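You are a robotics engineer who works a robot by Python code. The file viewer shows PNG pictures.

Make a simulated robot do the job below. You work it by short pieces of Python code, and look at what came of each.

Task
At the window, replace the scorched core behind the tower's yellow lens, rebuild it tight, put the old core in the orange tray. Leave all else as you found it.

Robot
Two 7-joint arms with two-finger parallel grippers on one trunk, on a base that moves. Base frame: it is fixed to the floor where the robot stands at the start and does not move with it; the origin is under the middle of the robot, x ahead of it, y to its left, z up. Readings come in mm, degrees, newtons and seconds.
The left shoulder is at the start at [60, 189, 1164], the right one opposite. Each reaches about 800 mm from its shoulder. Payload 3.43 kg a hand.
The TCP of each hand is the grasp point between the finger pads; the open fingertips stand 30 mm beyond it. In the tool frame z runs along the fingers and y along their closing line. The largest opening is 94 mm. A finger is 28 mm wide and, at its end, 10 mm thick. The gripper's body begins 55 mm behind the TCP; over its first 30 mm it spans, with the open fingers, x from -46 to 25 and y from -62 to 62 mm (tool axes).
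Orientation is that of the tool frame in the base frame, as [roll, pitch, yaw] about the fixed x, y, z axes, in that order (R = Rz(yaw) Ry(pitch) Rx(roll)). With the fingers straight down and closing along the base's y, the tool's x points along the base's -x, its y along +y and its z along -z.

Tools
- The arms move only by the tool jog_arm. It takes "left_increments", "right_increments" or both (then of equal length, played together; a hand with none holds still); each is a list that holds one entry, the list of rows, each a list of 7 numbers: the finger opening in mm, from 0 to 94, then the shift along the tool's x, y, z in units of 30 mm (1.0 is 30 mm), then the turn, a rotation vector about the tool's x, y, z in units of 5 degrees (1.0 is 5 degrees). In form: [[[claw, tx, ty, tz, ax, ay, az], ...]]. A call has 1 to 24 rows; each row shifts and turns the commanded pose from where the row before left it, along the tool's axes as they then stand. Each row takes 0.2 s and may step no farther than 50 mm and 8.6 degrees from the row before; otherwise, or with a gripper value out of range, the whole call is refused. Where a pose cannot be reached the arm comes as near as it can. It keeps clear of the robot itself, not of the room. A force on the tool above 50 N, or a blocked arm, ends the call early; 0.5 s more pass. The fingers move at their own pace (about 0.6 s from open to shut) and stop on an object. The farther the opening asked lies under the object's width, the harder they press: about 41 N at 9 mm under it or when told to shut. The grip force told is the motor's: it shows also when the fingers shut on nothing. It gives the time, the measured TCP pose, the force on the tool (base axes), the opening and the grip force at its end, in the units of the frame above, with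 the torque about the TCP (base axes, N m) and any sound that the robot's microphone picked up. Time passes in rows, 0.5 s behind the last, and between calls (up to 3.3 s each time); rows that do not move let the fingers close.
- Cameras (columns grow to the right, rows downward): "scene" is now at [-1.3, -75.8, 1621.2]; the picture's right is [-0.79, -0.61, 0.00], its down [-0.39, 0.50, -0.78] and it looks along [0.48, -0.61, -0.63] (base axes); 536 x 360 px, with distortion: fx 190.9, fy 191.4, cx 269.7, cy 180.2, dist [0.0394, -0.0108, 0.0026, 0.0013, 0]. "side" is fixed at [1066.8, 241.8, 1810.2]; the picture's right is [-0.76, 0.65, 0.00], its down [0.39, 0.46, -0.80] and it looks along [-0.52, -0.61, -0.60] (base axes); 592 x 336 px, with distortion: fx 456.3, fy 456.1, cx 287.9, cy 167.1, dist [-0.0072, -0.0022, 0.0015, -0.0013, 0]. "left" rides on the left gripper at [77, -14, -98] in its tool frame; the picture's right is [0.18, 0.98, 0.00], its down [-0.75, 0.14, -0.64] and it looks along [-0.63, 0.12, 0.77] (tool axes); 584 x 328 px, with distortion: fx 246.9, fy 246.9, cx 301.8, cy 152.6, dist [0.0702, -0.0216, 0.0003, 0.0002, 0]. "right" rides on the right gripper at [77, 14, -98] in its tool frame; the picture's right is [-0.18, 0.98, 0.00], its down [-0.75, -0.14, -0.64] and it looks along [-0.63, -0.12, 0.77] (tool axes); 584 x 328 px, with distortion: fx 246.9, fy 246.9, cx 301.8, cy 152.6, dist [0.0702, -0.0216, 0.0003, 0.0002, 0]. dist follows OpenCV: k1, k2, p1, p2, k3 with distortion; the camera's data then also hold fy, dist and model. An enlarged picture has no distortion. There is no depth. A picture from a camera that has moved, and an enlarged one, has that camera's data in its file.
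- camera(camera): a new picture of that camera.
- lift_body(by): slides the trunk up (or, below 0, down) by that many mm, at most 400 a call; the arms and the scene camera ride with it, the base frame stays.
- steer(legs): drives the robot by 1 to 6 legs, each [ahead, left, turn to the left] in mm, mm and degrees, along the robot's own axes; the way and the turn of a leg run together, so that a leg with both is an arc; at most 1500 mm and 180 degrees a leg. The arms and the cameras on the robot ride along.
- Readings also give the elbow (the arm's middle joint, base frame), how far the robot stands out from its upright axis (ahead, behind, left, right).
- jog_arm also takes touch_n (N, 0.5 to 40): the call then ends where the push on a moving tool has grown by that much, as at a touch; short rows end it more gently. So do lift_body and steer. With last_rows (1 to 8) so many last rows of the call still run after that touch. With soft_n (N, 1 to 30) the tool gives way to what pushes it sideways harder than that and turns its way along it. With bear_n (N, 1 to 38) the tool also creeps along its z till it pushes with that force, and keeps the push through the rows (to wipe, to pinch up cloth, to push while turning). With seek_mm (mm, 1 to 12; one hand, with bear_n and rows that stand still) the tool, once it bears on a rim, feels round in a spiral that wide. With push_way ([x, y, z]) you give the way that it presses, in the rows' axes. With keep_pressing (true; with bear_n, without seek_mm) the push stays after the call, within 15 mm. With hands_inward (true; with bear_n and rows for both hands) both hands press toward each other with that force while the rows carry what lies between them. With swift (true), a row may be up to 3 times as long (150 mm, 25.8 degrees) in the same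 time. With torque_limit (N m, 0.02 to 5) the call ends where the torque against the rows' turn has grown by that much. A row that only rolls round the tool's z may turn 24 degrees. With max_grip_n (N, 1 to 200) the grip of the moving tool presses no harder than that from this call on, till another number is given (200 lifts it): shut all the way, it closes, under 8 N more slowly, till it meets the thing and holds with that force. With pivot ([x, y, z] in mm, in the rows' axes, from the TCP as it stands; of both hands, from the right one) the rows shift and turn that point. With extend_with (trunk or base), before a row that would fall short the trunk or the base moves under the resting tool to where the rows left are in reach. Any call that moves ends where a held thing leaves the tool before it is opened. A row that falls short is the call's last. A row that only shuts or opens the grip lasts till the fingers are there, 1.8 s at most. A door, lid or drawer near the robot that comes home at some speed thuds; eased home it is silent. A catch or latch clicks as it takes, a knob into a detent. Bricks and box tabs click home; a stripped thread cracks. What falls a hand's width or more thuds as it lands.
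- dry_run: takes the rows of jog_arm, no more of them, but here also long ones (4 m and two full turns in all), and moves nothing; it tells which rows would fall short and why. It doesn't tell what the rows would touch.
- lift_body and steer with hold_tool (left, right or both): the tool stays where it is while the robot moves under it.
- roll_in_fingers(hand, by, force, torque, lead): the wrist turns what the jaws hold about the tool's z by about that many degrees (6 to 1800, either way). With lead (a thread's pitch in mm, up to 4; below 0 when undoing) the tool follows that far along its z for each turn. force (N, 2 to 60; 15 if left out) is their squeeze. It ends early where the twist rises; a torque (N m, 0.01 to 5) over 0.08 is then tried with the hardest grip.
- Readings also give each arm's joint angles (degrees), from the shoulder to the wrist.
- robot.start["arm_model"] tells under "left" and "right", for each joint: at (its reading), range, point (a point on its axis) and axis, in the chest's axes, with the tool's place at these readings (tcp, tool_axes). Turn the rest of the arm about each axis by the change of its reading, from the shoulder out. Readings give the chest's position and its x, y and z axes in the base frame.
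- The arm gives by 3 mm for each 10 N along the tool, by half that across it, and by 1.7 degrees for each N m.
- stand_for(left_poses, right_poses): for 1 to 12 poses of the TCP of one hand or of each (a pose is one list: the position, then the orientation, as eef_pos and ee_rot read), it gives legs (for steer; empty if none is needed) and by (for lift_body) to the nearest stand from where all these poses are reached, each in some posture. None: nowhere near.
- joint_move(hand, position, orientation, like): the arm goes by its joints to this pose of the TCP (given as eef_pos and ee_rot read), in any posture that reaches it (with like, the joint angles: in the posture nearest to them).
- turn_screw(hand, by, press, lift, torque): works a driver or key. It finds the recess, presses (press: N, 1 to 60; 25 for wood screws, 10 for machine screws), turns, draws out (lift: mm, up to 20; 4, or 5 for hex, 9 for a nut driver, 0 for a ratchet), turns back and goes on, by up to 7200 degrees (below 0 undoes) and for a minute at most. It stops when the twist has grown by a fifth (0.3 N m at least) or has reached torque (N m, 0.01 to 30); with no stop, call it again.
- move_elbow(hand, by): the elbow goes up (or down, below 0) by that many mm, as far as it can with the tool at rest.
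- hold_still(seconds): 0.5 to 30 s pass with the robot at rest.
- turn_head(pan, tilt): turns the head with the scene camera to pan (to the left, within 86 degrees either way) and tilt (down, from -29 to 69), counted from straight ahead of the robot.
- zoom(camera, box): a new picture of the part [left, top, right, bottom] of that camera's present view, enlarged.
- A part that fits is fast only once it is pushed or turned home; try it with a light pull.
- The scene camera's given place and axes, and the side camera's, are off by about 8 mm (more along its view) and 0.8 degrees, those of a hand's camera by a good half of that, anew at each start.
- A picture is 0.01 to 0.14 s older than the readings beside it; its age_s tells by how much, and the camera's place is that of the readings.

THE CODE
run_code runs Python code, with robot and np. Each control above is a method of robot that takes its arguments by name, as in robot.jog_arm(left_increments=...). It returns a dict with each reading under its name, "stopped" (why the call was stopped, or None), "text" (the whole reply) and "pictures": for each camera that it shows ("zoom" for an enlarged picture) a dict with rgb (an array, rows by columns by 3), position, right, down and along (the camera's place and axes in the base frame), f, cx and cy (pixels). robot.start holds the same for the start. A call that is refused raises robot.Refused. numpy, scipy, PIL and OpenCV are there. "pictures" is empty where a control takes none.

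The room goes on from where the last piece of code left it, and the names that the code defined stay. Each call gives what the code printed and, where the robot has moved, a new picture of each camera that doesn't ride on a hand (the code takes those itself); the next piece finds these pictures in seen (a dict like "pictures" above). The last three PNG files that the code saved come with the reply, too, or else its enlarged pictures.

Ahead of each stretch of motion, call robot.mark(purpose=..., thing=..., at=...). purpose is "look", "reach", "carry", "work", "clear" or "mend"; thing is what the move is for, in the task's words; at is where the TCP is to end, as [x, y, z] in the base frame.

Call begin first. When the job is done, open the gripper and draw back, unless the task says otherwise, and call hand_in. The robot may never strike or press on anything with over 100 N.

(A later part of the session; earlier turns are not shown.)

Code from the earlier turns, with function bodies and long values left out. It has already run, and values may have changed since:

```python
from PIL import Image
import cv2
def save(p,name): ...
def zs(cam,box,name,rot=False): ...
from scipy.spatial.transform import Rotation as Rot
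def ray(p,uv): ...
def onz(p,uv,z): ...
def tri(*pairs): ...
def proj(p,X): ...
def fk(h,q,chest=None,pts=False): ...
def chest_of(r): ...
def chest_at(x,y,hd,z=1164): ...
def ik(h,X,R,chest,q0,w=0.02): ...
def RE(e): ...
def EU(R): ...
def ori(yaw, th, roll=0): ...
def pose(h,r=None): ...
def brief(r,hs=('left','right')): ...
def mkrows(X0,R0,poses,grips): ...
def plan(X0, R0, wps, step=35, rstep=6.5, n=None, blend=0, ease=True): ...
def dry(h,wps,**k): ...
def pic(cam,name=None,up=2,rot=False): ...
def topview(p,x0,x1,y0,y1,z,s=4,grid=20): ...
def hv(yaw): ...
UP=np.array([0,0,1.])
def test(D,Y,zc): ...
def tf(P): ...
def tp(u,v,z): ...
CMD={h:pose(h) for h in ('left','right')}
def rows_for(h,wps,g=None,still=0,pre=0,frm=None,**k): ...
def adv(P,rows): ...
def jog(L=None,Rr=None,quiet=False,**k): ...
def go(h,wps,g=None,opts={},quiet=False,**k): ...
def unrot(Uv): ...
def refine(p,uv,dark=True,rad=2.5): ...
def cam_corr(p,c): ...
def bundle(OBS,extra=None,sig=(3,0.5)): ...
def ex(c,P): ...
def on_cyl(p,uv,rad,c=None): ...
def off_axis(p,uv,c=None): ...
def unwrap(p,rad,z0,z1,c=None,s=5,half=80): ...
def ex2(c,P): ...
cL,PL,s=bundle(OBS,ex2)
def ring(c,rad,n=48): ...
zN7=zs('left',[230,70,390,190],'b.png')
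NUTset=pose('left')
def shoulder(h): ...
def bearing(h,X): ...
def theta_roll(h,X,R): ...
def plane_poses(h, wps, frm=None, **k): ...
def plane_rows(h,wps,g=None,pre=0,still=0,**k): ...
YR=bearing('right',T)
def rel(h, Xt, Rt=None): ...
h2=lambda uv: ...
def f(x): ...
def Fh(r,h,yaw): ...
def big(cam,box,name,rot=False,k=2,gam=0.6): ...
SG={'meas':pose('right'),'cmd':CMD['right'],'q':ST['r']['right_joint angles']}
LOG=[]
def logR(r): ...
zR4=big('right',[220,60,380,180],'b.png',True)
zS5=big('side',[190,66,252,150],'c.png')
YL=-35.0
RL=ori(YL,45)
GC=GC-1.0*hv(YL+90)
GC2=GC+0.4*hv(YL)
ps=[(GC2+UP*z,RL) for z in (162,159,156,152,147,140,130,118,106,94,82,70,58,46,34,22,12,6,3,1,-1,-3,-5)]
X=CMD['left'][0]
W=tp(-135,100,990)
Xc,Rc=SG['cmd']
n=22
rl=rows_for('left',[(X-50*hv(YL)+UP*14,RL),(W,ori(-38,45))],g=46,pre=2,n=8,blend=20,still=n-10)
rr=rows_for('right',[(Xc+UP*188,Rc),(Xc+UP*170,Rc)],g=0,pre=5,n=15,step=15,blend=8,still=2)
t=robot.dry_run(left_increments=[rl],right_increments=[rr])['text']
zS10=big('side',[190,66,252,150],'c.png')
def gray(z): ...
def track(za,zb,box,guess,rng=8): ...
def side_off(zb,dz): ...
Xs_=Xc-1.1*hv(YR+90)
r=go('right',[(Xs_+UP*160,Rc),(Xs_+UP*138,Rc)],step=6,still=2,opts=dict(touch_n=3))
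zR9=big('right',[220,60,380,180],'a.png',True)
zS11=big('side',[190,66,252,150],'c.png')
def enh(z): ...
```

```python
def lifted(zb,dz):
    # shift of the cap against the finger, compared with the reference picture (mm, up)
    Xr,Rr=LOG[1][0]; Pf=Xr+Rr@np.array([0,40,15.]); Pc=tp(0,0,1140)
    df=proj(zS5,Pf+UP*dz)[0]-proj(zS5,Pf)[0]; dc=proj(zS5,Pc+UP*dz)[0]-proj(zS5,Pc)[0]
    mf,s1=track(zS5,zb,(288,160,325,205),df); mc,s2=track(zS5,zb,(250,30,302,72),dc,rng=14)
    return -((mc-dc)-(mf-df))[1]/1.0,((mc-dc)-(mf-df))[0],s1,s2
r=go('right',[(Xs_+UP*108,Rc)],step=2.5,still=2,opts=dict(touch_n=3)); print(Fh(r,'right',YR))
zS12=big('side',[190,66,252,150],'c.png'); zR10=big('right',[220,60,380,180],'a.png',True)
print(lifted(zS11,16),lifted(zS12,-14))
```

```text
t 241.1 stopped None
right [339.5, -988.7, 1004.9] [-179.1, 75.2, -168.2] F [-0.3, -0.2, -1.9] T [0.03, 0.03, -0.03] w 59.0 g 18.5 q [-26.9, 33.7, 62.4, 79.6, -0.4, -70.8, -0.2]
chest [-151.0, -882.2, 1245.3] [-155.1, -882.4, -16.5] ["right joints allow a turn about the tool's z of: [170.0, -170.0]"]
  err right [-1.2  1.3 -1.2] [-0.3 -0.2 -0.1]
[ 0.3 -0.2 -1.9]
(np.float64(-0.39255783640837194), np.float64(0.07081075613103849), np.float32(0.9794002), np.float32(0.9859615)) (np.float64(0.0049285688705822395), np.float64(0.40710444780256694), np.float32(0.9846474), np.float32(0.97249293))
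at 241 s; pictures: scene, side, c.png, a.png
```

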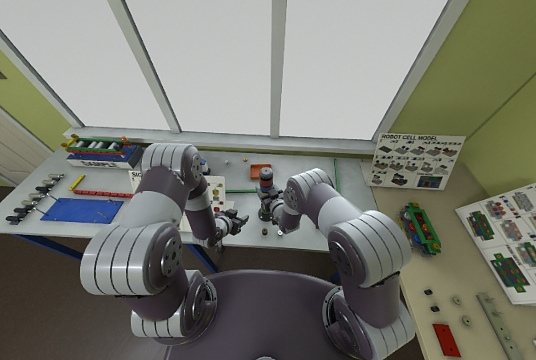

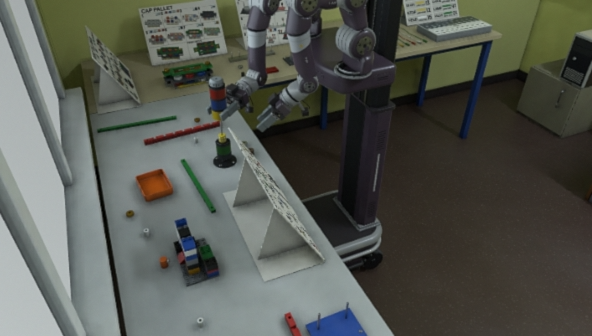

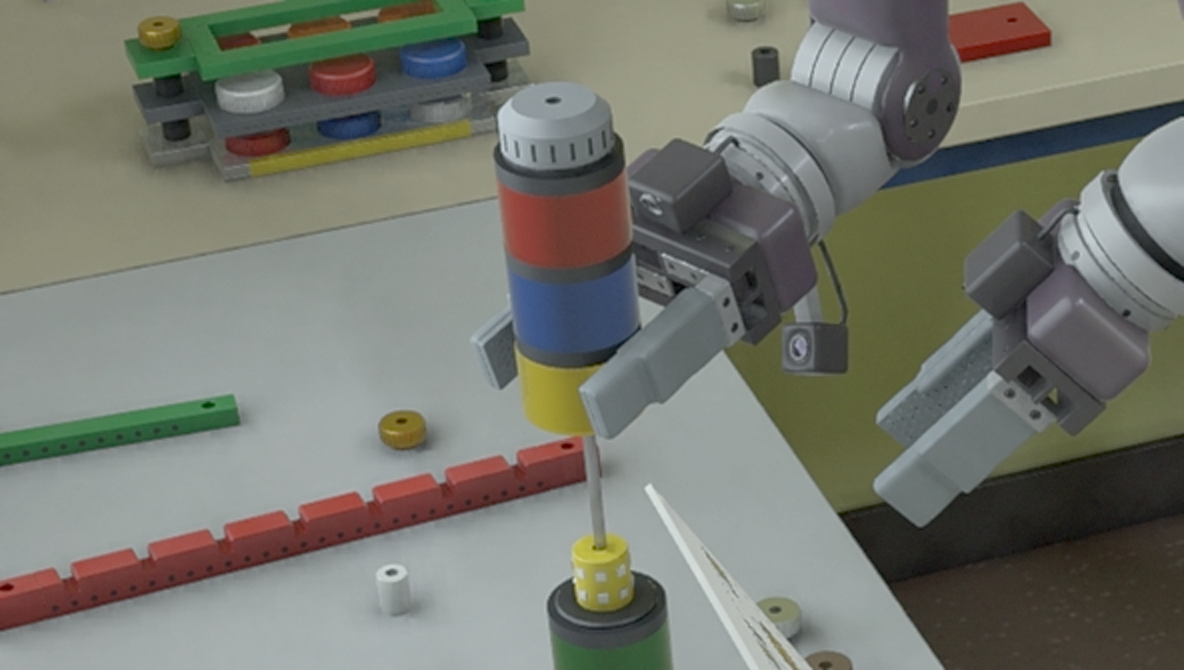

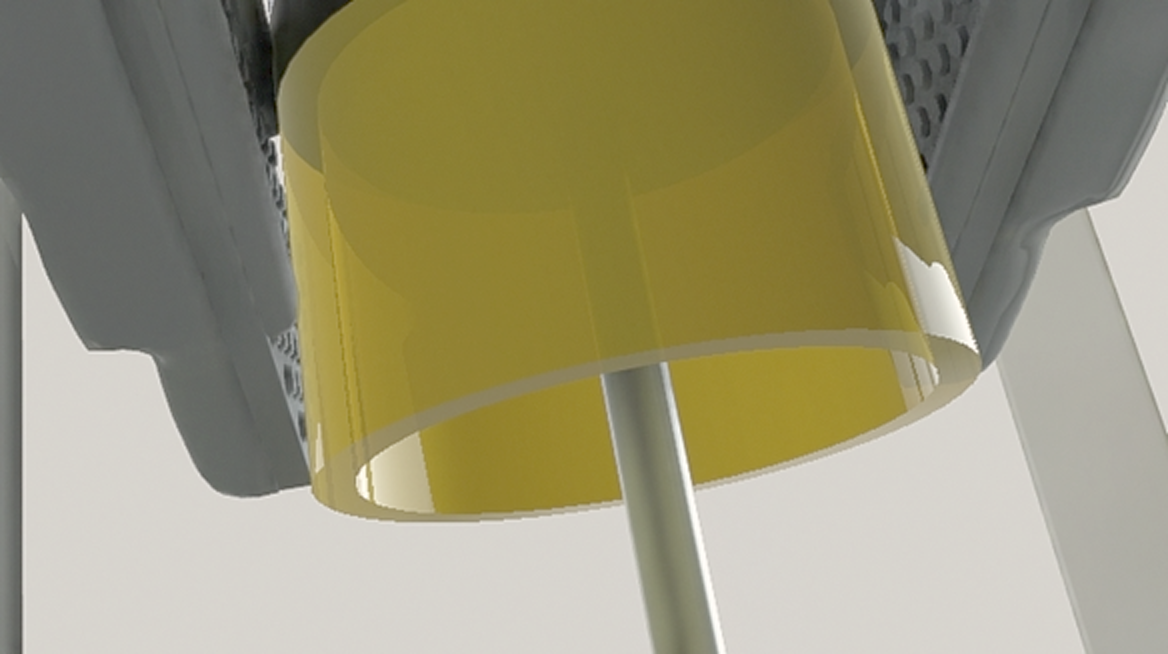

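```python
def Xat(z): return Xc-(0.15+0.85*z/122)*hv(YR+90)+UP*z
r=go('right',[(Xat(67),Rc)],step=3,still=2,opts=dict(touch_n=3)); print(Fh(r,'right',YR))
zS13=big('side',[190,66,252,150],'a.png'); l=lifted(zS13,67-122); print(l)
if r['stopped'] is None and abs(l[0])<2 and abs(l[1])<2:
    r=go('right',[(Xat(26),Rc)],step=3,still=2,opts=dict(touch_n=3)); print(Fh(r,'right',YR))
    zS14=big('side',[190,66,252,150],'b.png'); print(lifted(zS14,26-122))
    zR11=big('right',[200,20,400,180],'c.png',True)
```

```text
t 245.6 stopped None
right [338.5, -989.2, 964.6] [-179.0, 75.0, -168.2] F [1.5, 0.5, -1.0] T [-0.01, -0.01, -0.01] w 59.0 g 19.3 q [-26.8, 42.7, 62.4, 72.8, -0.5, -73.0, -0.2]
chest [-151.4, -880.6, 1245.0] [-155.1, -882.4, -16.5] ["right joints allow a turn about the tool's z of: [170.0, -170.0]"]
  err right [-2.1  0.4 -0.5] [-0.4  0.  -0.1]
[ 0.7  0.1 -2.1]
(np.float64(-0.15736710279105637), np.float64(0.6139873861040996), np.float32(0.8283242), np.float32(0.9420561))
t 247.9 stopped stopped in row 9 (right hand): the force on the tool changed by as much as was asked; the commanded pose now lies on the row's line, as far along as the tool got
right [339.4, -990.2, 944.6] [-178.9, 75.0, -168.1] F [0.3, 1.9, -1.2] T [-0.03, -0.01, 0.04] w 59.0 g 19.6 q [-26.7, 47.4, 61.9, 69.2, -0.6, -73.6, -0.3]
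chest [-151.8, -880.4, 1245.0] [-155.1, -882.4, -16.5] ["right joints allow a turn about the tool's z of: [170.0, -170.0]", "stopped in row 9 (right hand): the force on the tool changed by as much as was asked; the commanded pose now lies on the row's line, as far along as the tool got"]
  err right [0. 0. 0.] [0. 0. 0.]
[ 0.6  1.8 -1.2]
Traceback (most recent call last):
  File "code64", line 7, in <module>
    zS14=big('side',[190,66,252,150],'b.png'); print(lifted(zS14,26-122))
                                                     ~~~~~~^^^^^^^^^^^^^
  File "code63", line 6, in lifted
    mf,s1=track(zS5,zb,(288,160,325,205),df); mc,s2=track(zS5,zb,(250,30,302,72),dc,rng=14)
          ~~~~~^^^^^^^^^^^^^^^^^^^^^^^^^^^^^
  File "code62", line 8, in track
    return np.array([xa+i+sub(*m[j,i-1:i+2])-x0,ya+j+sub(*m[j-1:j+2,i])-y0]),m.max()
                          ~~~^^^^^^^^^^^^^^^
TypeError: track.<locals>.<lambda>() missing 1 required positional argument: 'c'
at 248 s; pictures: scene, side, a.png, b.png
```

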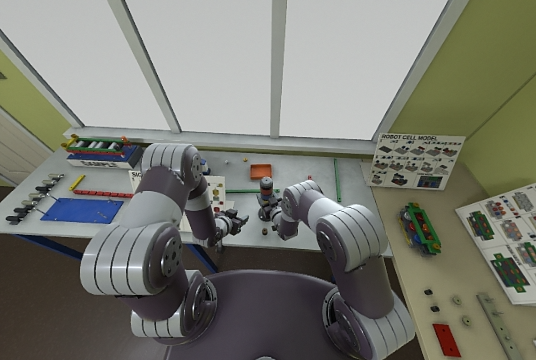

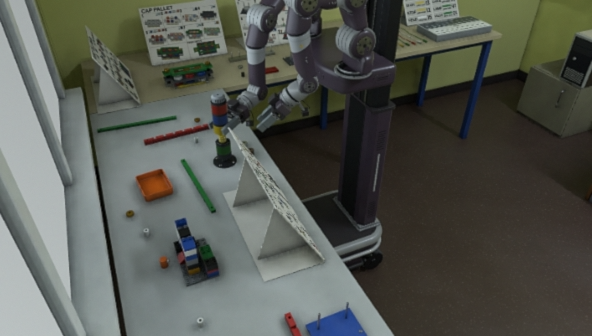

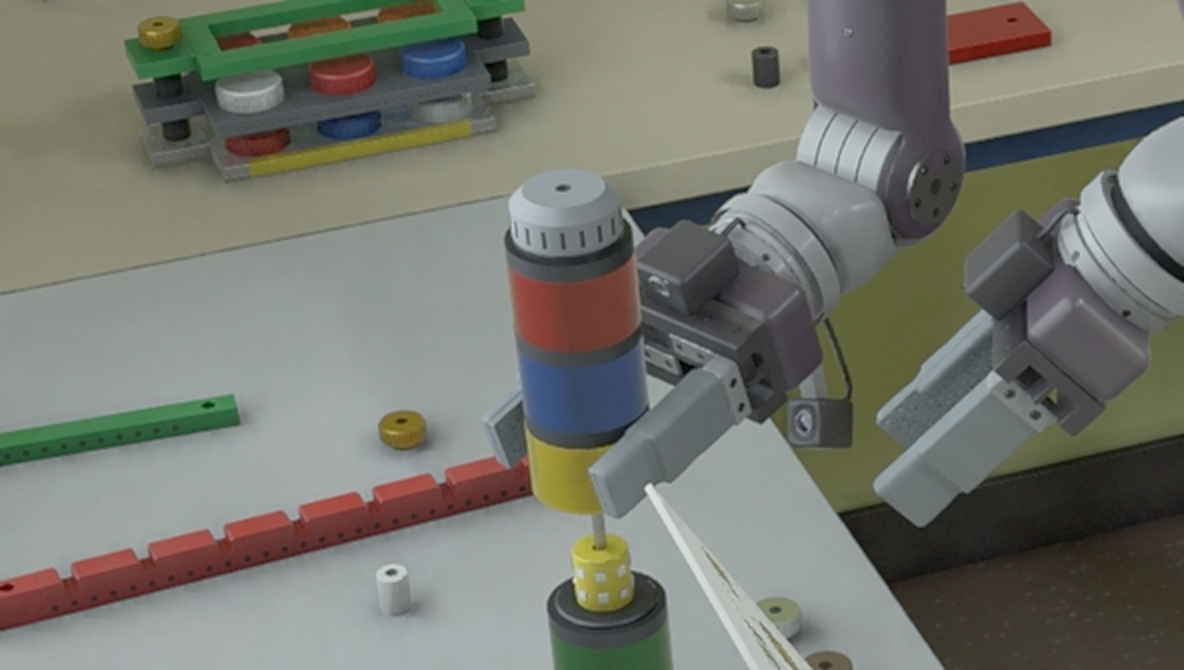

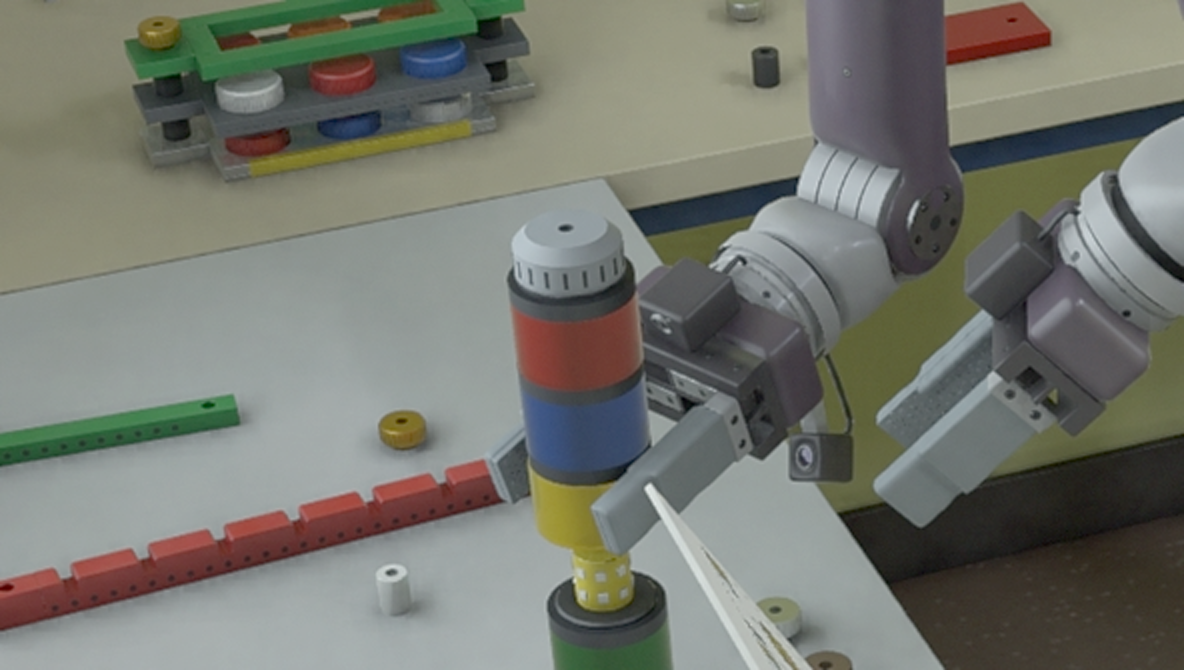

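```python
CMD['right']=(Xat(46.8),Rc)
B=Xc+0.5*hv(YR+90)+0.3*hv(YR)
r=go('right',[(B+UP*44,Rc),(B+UP*22,Rc)],step=3,still=2,opts=dict(touch_n=4)); print(Fh(r,'right',YR))
zS14=big('side',[190,80,252,164],'b.png')
zR11=big('right',[200,20,400,180],'c.png',True)
```

```text
t 250.5 stopped None
right [339.7, -988.6, 921.4] [-179.0, 75.1, -168.3] F [1.4, 0.0, -1.6] T [-0.03, 0.01, 0.0] w 59.0 g 19.0 q [-26.8, 53.1, 61.0, 65.0, -0.5, -74.2, -0.2]
chest [-151.7, -880.6, 1245.0] [-155.1, -882.4, -16.5] ["right joints allow a turn about the tool's z of: [170.0, -170.0]"]
  err right [-1.  -0.2  1.3] [-0.4 -0.1 -0.2]
[ 1.   0.6 -2.3]
at 250 s; pictures: scene, side, b.png, c.png
```

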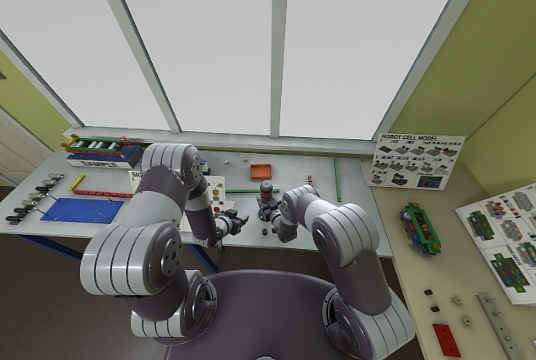

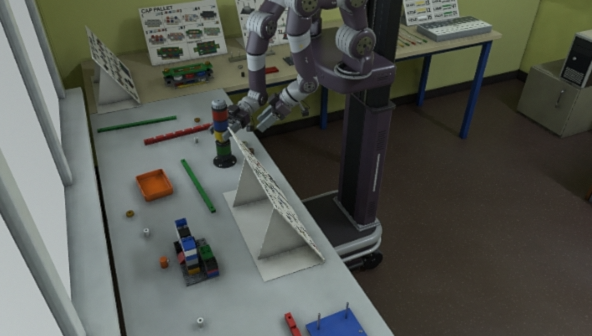

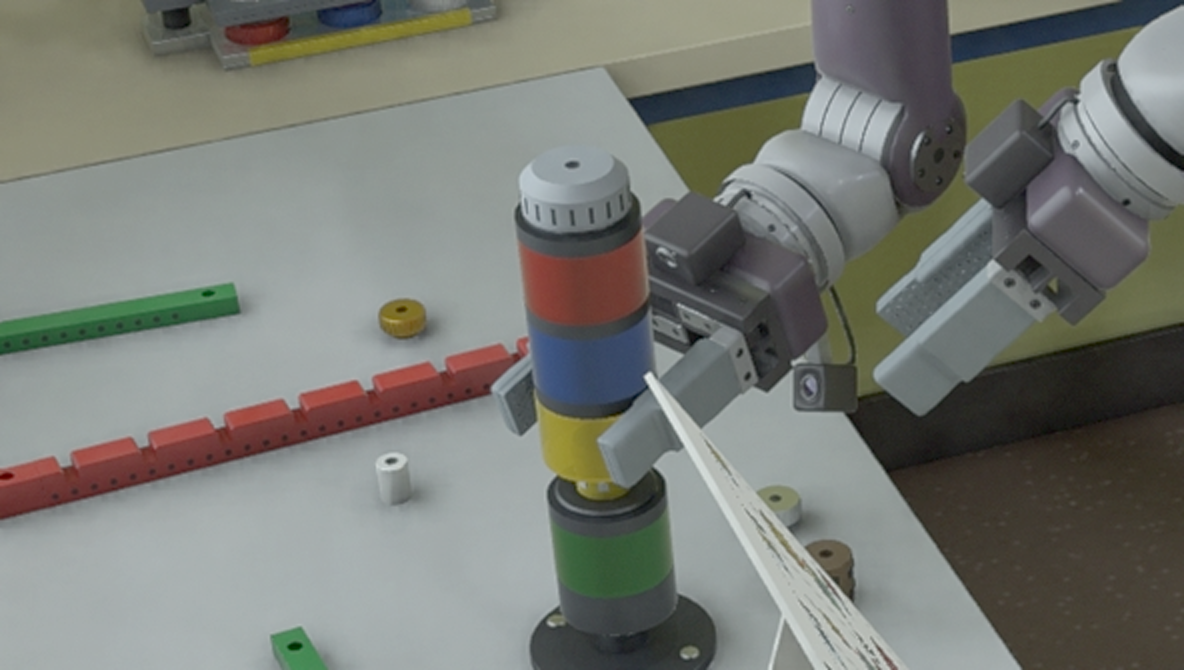

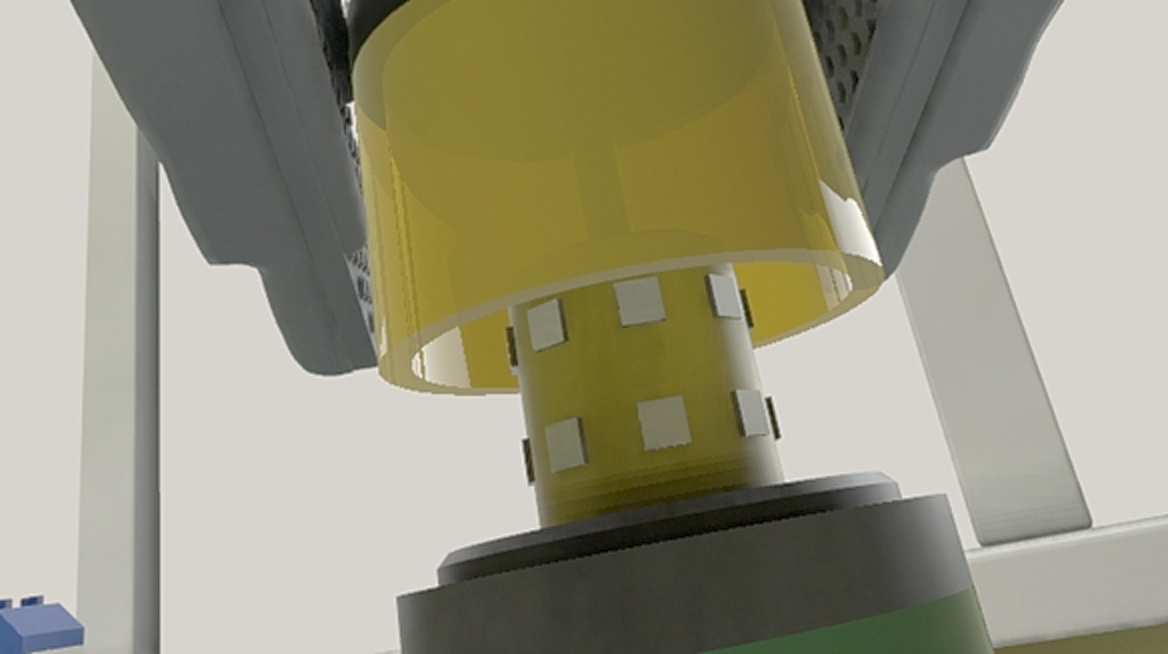

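```python
B=B+0.5*hv(YR)+0.3*hv(YR+90)
r=go('right',[(B+UP*19,Rc),(B-UP*5,Rc)],step=2,ease=False,opts=dict(touch_n=7)); print(Fh(r,'right',YR), SG['meas'][0])
za2=big('right',[310,80,410,190],'a.png',True)
zb2=big('right',[190,100,290,210],'b.png',True)
zS15=big('side',[190,80,252,164],'c.png')
```

```text
t 253.8 stopped stopped in row 14 (right hand): the force on the tool changed by as much as was asked; the commanded pose now lies on the row's line, as far along as the tool got
right [340.0, -988.0, 899.0] [-179.3, 75.1, -168.3] F [0.7, 0.2, 0.4] T [0.02, -0.04, -0.04] w 59.0 g 19.0 q [-26.9, 58.6, 59.7, 60.8, -0.4, -74.4, -0.2]
chest [-151.7, -880.7, 1244.9] [-155.1, -882.4, -16.5] ["right joints allow a turn about the tool's z of: [170.0, -170.0]", "stopped in row 14 (right hand): the force on the tool changed by as much as was asked; the commanded pose now lies on the row's line, as far along as the tool got"]
  err right [0. 0. 0.] [0. 0. 0.]
[0.7 0.1 0.4] [ 340.  -988.6  898.2]
at 254 s; pictures: scene, side, a.png, b.png, c.png
```

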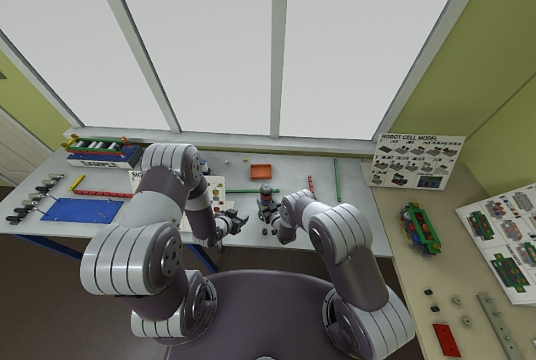

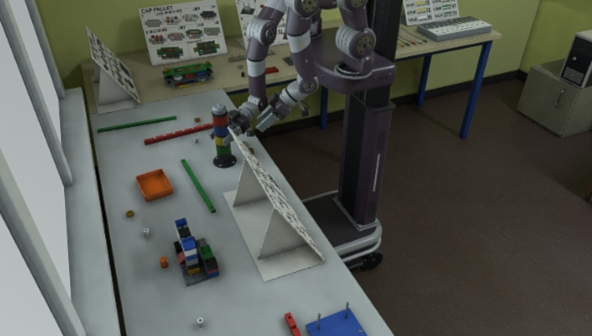

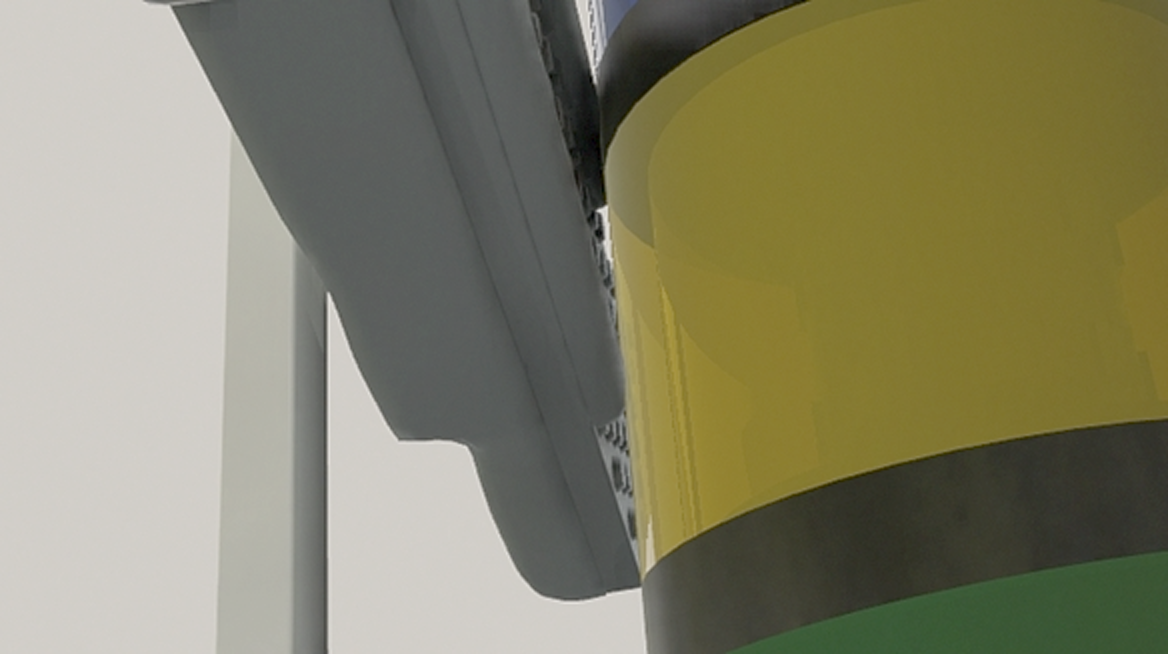

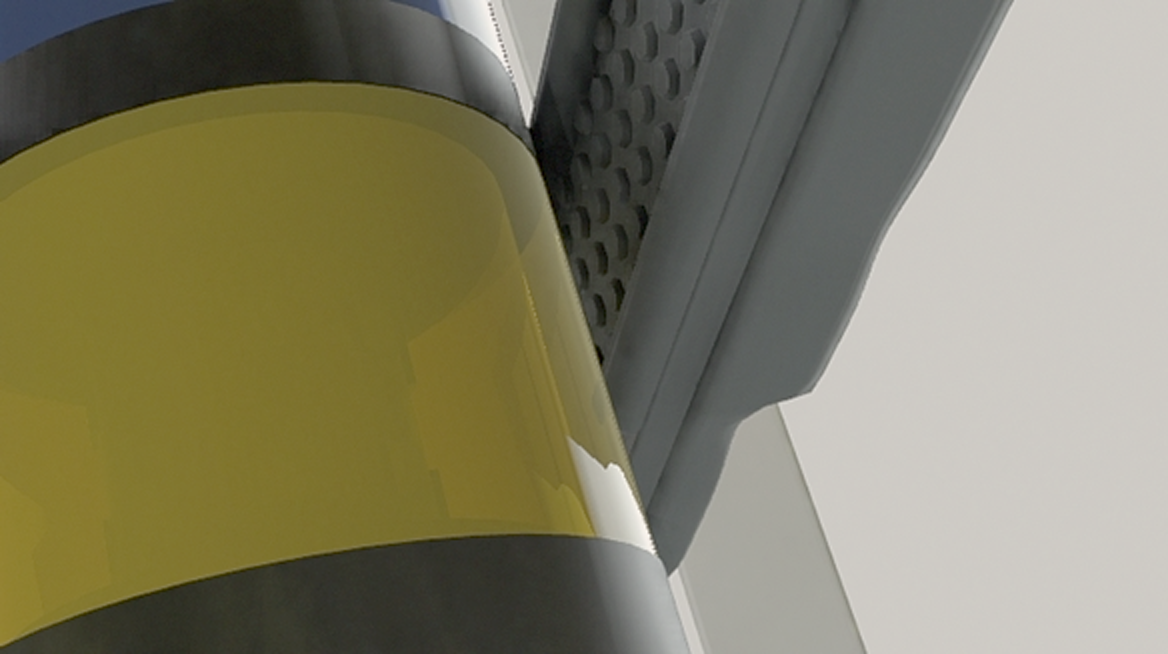

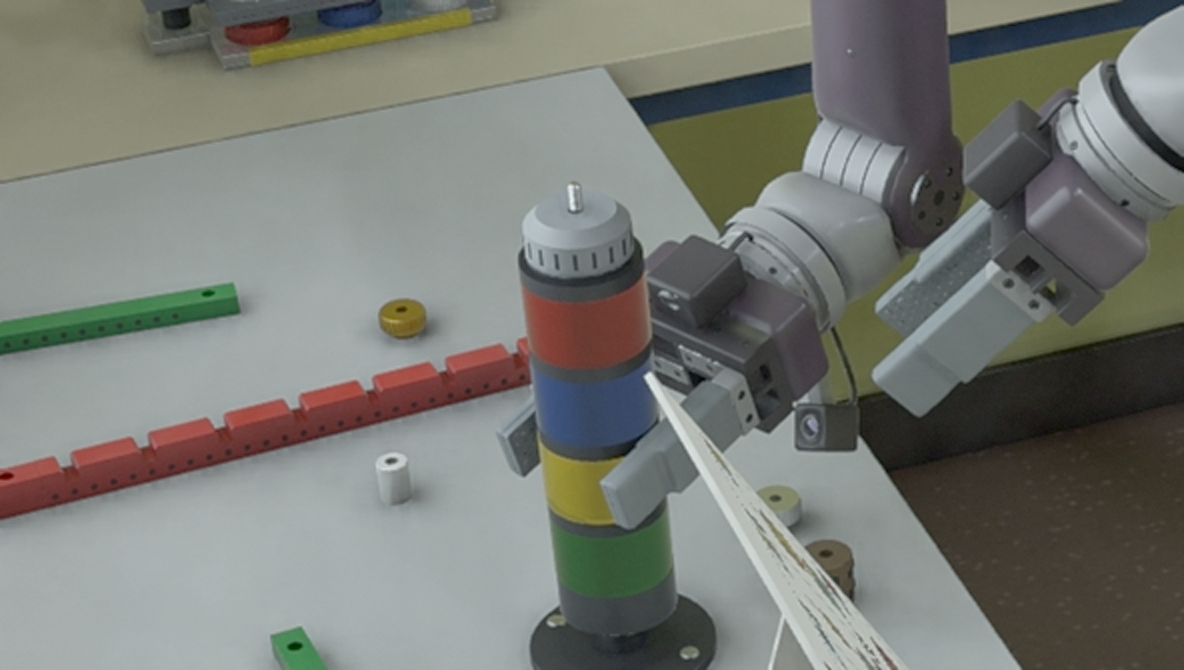

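```python
def plane_poses(h,wps,frm=None,nb=6,**k):
    X0,R0=frm or CMD[h]; th0,ro0=theta_roll(h,X0,R0)
    fake=lambda th,ro: ori(0,th,ro)
    ps=plan(X0,fake(th0,ro0),[(w[0],fake(w[1],w[2])) for w in wps],**k)
    out=[]; E=R0@ori(bearing(h,X0),th0,ro0).T; ev=Rot.from_matrix(E).as_rotvec()
    for i,(X,Rf) in enumerate(ps):
        z=Rf[:,2]; th=np.degrees(np.arctan2(-z[2],z[0])); M=ori(0,th).T@Rf; ro=np.degrees(np.arctan2(M[1,0],M[0,0]))
        out.append((X,Rot.from_rotvec(ev*max(0,1-(i+1)/nb)).as_matrix()@ori(bearing(h,X),th,ro)))
    return out
CMD['right']=(B+UP*0.5,Rc); X=CMD['right'][0]
Xn_,Rn_=NUTset; th,ro=theta_roll('left',Xn_,ori(15.3,90)); print(th,ro)
NG=np.array([221.4,-1028.4,817.0])
n=24
rr=rows_for('right',[(X-85*hv(YR)+UP*12,Rc),(tp(-100,-300,1000),ori(-22,30))],g=84,pre=2,n=12,blend=20,still=n-14)
rl=plane_rows('left',[(tp(-125,35,965),66,-15),(NG+UP*75,90,ro+8),(NG+UP*32,90,ro)],g=40,pre=7,n=16,blend=25,still=1,nb=5)
print(robot.dry_run(left_increments=[rl],right_increments=[rr])['text'])
A,Bq=CMD['left'],CMD['right']
for a,b in zip(rl,rr):
    A=adv(A,[a]);Bq=adv(Bq,[b]); print(tf(A[0]),tf(Bq[0]),round(np.linalg.norm(A[0]-Bq[0])),np.round(np.linalg.norm(a[4:])*5,1),np.round(np.linalg.norm(b[4:])*5,1))
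print(EU(A[1]))
```

```text
90.0 -65.32110665676666
every row is in reach
[-135.  100.  990.] [ -1.4  -1.2 898.6] 191 0.0 0.0
[-135.  100.  990.] [ -1.4  -1.2 898.6] 191 0.0 0.0
[-135.  100.  990.] [-15.1  -8.4 900.8] 185 0.0 0.0
[-135.  100.  990.] [-41.  -22.  904.9] 176 0.0 0.0
[-135.  100.  990.] [-69.1 -39.3 910.3] 174 0.0 0.0
[-135.  100.  990.] [-79.1 -67.8 919.9] 190 0.0 3.8
[-135.  100.  990.] [ -82.1 -100.5  931.2] 216 0.0 4.6
[-134.1   94.3  987.8] [ -85.  -133.2  942.5] 237 2.5 4.6
[-132.5   83.5  983.7] [ -87.9 -165.9  953.8] 255 4.3 4.6
[-130.5   70.8  978.8] [ -90.9 -198.6  965. ] 273 5.2 4.6
[-128.6   58.1  973.9] [ -93.8 -231.3  976.3] 291 5.3 4.6
[-126.6   45.4  969. ] [ -96.8 -264.   987.6] 311 5.4 4.6
[-124.4   32.4  962.8] [ -99.  -288.6  996.1] 324 4.8 3.4
[-121.9   18.7  954.2] [-100. -300. 1000.] 323 4.6 1.6
[-119.3    4.9  945. ] [-100. -300. 1000.] 310 4.7 0.0
[-116.6   -8.9  935.8] [-100. -300. 1000.] 299 4.7 0.0
[-114.   -22.6  926.7] [-100. -300. 1000.] 287 4.8 0.0
[-111.4  -36.4  917.5] [-100. -300. 1000.] 276 4.8 0.0
[-108.8  -50.2  908.3] [-100. -300. 1000.] 266 4.8 0.0
[-106.1  -64.   899.2] [-100. -300. 1000.] 257 4.8 0.0
[-104.4  -73.2  882.2] [-100. -300. 1000.] 256 5.0 0.0
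[-104.1  -74.8  860.4] [-100. -300. 1000.] 265 4.4 0.0
[-104.1  -74.8  849. ] [-100. -300. 1000.] 271 2.1 0.0
[-104.1  -74.8  849. ] [-100. -300. 1000.] 271 0.0 0.0
[-180.     0.  -164.7]
at 254 s; pictures: scene, side
```

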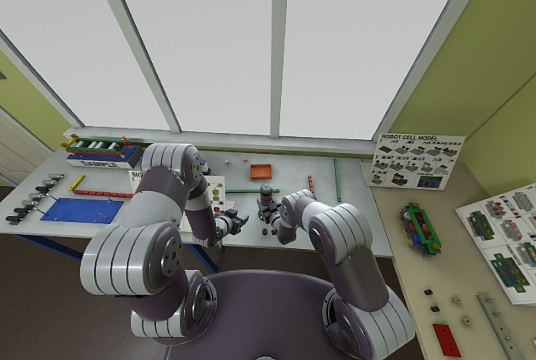

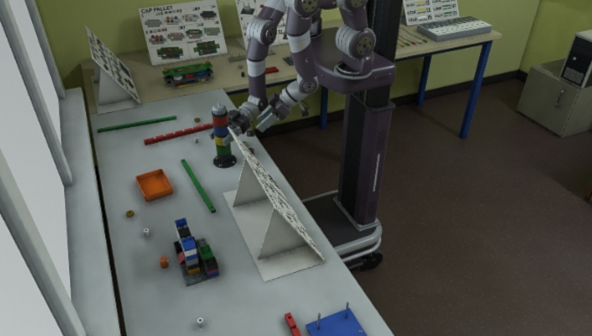

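```python
robot.mark(purpose='reach',thing="tower's nut",at=[float(a) for a in NG])
r=jog(rl,rr)
zN8=zs('left',[230,40,390,160],'a.png')
zS16=big('side',[190,80,252,164],'c.png')
```

```text
t 259.9 stopped None
left [221.4, -1026.7, 850.1] [179.9, 0.3, -165.4] F [0.4, -0.4, 0.0] T [0.02, -0.02, 0.0] w 39.9 g 0.0 q [-33.2, 57.0, 30.2, 76.0, -0.9, 16.5, 65.1]
right [157.5, -1243.4, 1001.5] [-179.6, 60.0, 158.4] F [0.2, 0.5, 0.3] T [-0.01, 0.02, -0.03] w 84.0 g 0.1 q [17.9, 16.6, 69.0, 109.4, -10.9, -74.8, -3.5]
chest [-151.7, -883.0, 1245.1] [-155.1, -882.4, -16.5] ["left joints allow a turn about the tool's z of: [230.0, -100.0]", "right joints allow a turn about the tool's z of: [170.0, -170.0]"]
  err left [0.  1.7 1.1] [ 0.2 -0.3 -0.7]
  err right [-2.   1.6  1.5] [-0.2  0.1  0.1]
at 260 s; pictures: scene, side, a.png, c.png
```

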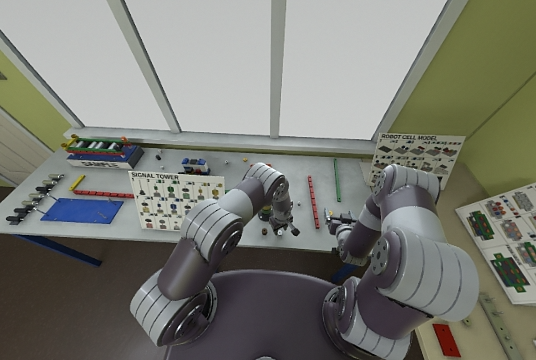

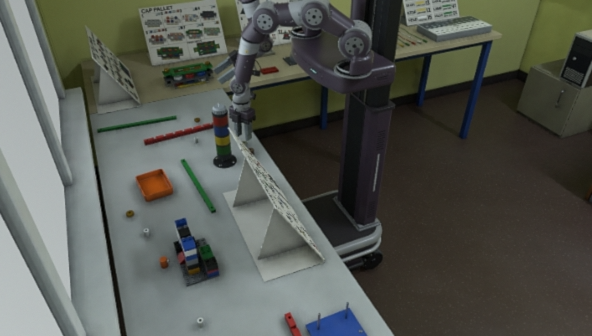

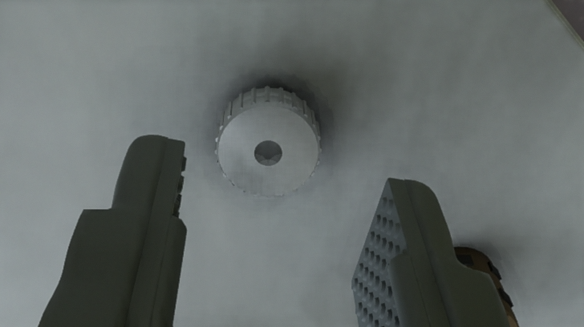

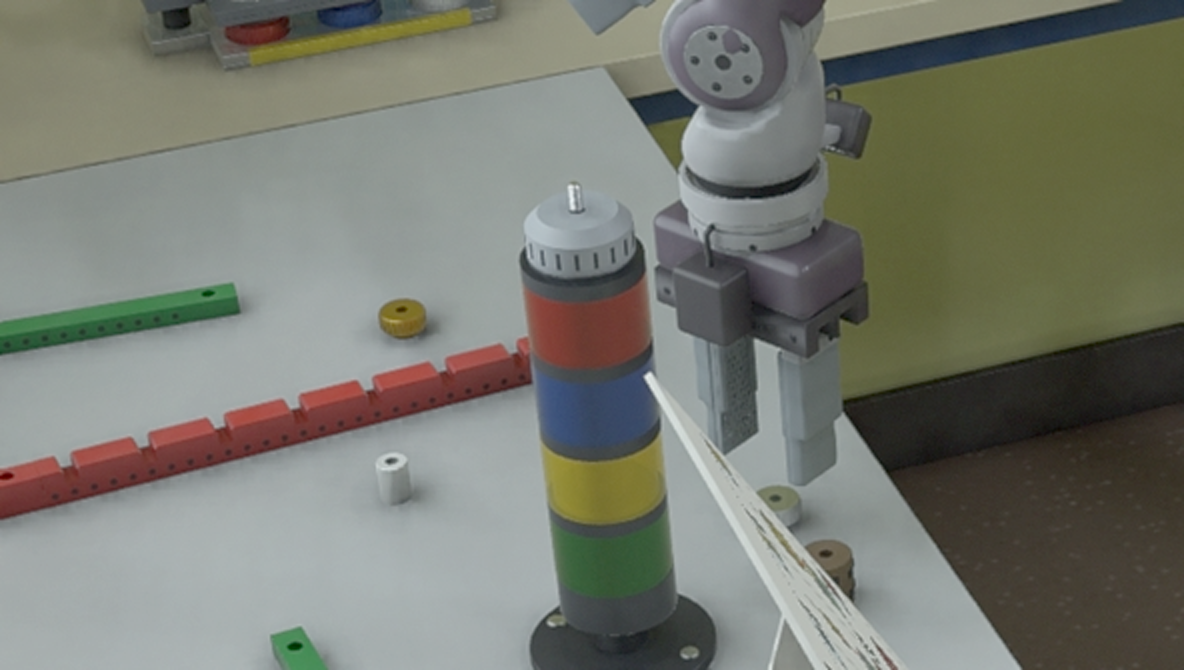

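```python
X,R=pose('left')
ref=onz(cam_corr(zN7,cL),(275.3,153.7),796); print('ref in tool',NUTset[1].T@(ref-NUTset[0]))
Pn=onz(cam_corr(zN8,cL),(268,153),796); print('now',Pn,R.T@(Pn-X))
d=(Pn-X)-(ref-NUTset[0]); print(d)
tgt=CMD['left'][0]+np.array([d[0],d[1],0]); tgt[2]=816.3
r=go('left',[(tgt+UP*14,CMD['left'][1]),(tgt,CMD['left'][1])],g=36,step=12,still=1,opts=dict(touch_n=6))
zN9=zs('left',[230,70,390,190],'a.png')
```

```text
ref in tool [ 1.8  0.3 20.9]
now [  221.2 -1028.8   796. ] [ 1.  -2.1 54.1]
[  1.7  -1.9 -33.2]
t 261.7 stopped None
left [224.1, -1028.8, 816.7] [179.8, 0.3, -165.4] F [-0.3, 0.8, -0.3] T [0.03, 0.0, -0.01] w 36.0 g 0.1 q [-33.2, 63.5, 29.5, 70.9, -1.0, 15.9, 65.3]
chest [-151.7, -883.1, 1245.2] [-155.1, -882.4, -16.5] ["left joints allow a turn about the tool's z of: [230.0, -100.0]"]
  err left [1.  1.5 0.4] [ 0.3 -0.2 -0.7]
at 262 s; pictures: scene, side, a.png
```

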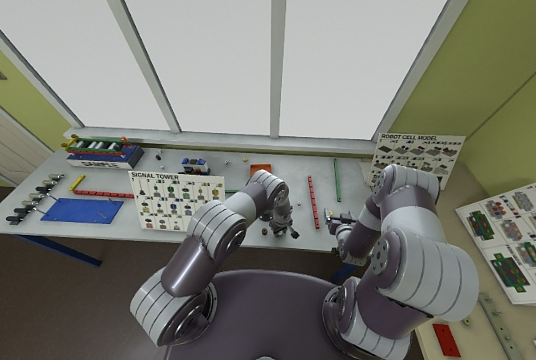

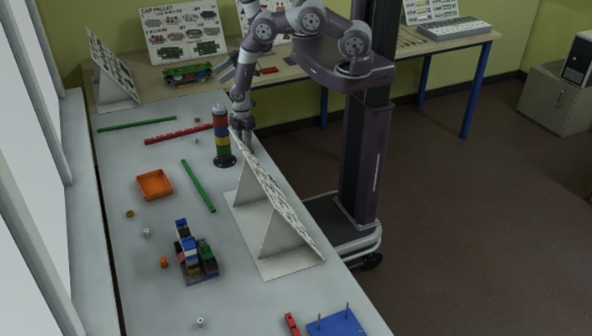

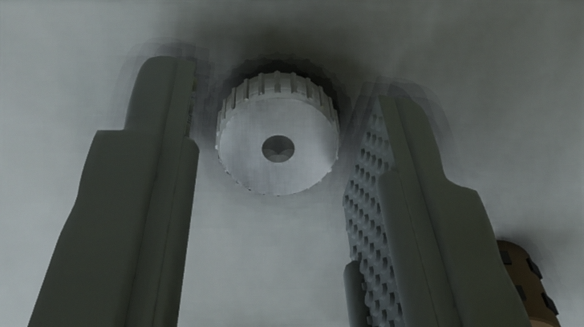

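```python
Xc_,Rc_=CMD['left']
t=Xc_+2.5*Rc_[:,0]+0.6*Rc_[:,1]
r=jog(rows_for('left',[(t,Rc_)],g=33,n=1,still=1)+[[0,0,0,0,0,0,0]]*5,max_grip_n=18)
zN10=zs('left',[230,70,390,190],'a.png')
```

```text
t 263.9 stopped None
left [221.7, -1030.1, 816.5] [-180.0, -0.2, -165.4] F [0.2, -0.1, 0.2] T [0.0, 0.02, 0.01] w 24.0 g 16.2 q [-33.4, 63.5, 29.6, 71.0, 0.3, 15.8, 64.2]
chest [-151.7, -883.1, 1245.1] [-155.1, -882.4, -16.5] ["left joints allow a turn about the tool's z of: [230.0, -100.0]"]
  err left [1.1 0.3 0.2] [-0.1  0.2 -0.7]
at 264 s; pictures: scene, side, a.png
```

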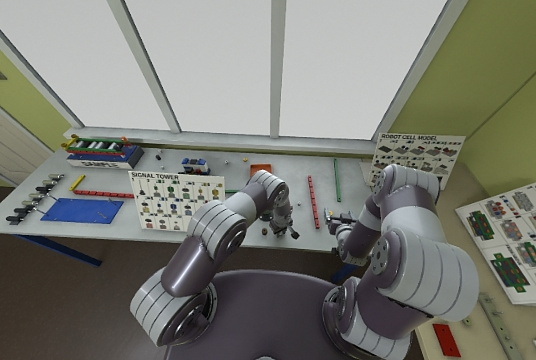

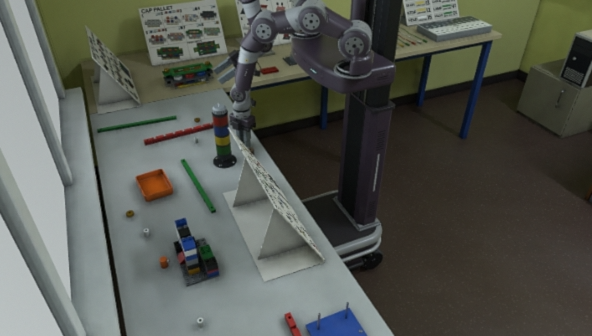

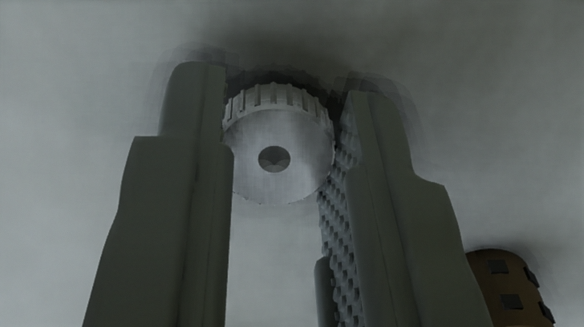

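```python
Xc_,Rc_=CMD['left']; RN=ori(15.7,90)
TN=tp(0,0,0)+0.5*hv(15)-np.array([0.8,0.4,0])
robot.mark(purpose='carry',thing="tower's nut",at=[342.8,-987.3,1064.0])
r=go('left',[(np.array([Xc_[0],Xc_[1],1060]),RN),(tp(-60,-43,1090),RN),(TN+UP*1090,RN),(TN+UP*1076,RN)],step=28,blend=14,still=2)
zN11=big('left',[230,40,390,190],'a.png')
zS17=big('side',[205,88,235,112],'b.png')
zH2=big('scene',[252,172,282,196],'c.png')
```

```text
t 267.6 stopped None
left [342.5, -986.4, 1076.8] [-179.9, 0.1, -164.9] F [0.0, 0.3, -1.2] T [-0.02, 0.01, -0.03] w 24.0 g 15.6 q [-18.4, 36.4, 17.5, 78.2, 0.2, 47.5, 49.8]
chest [-151.5, -882.7, 1245.2] [-155.1, -882.4, -16.5] ["left joints allow a turn about the tool's z of: [220.0, -120.0]"]
  err left [0.  1.2 0.8] [-0.1 -0.1 -0.6]
at 268 s; pictures: scene, side, a.png, b.png, c.png
```

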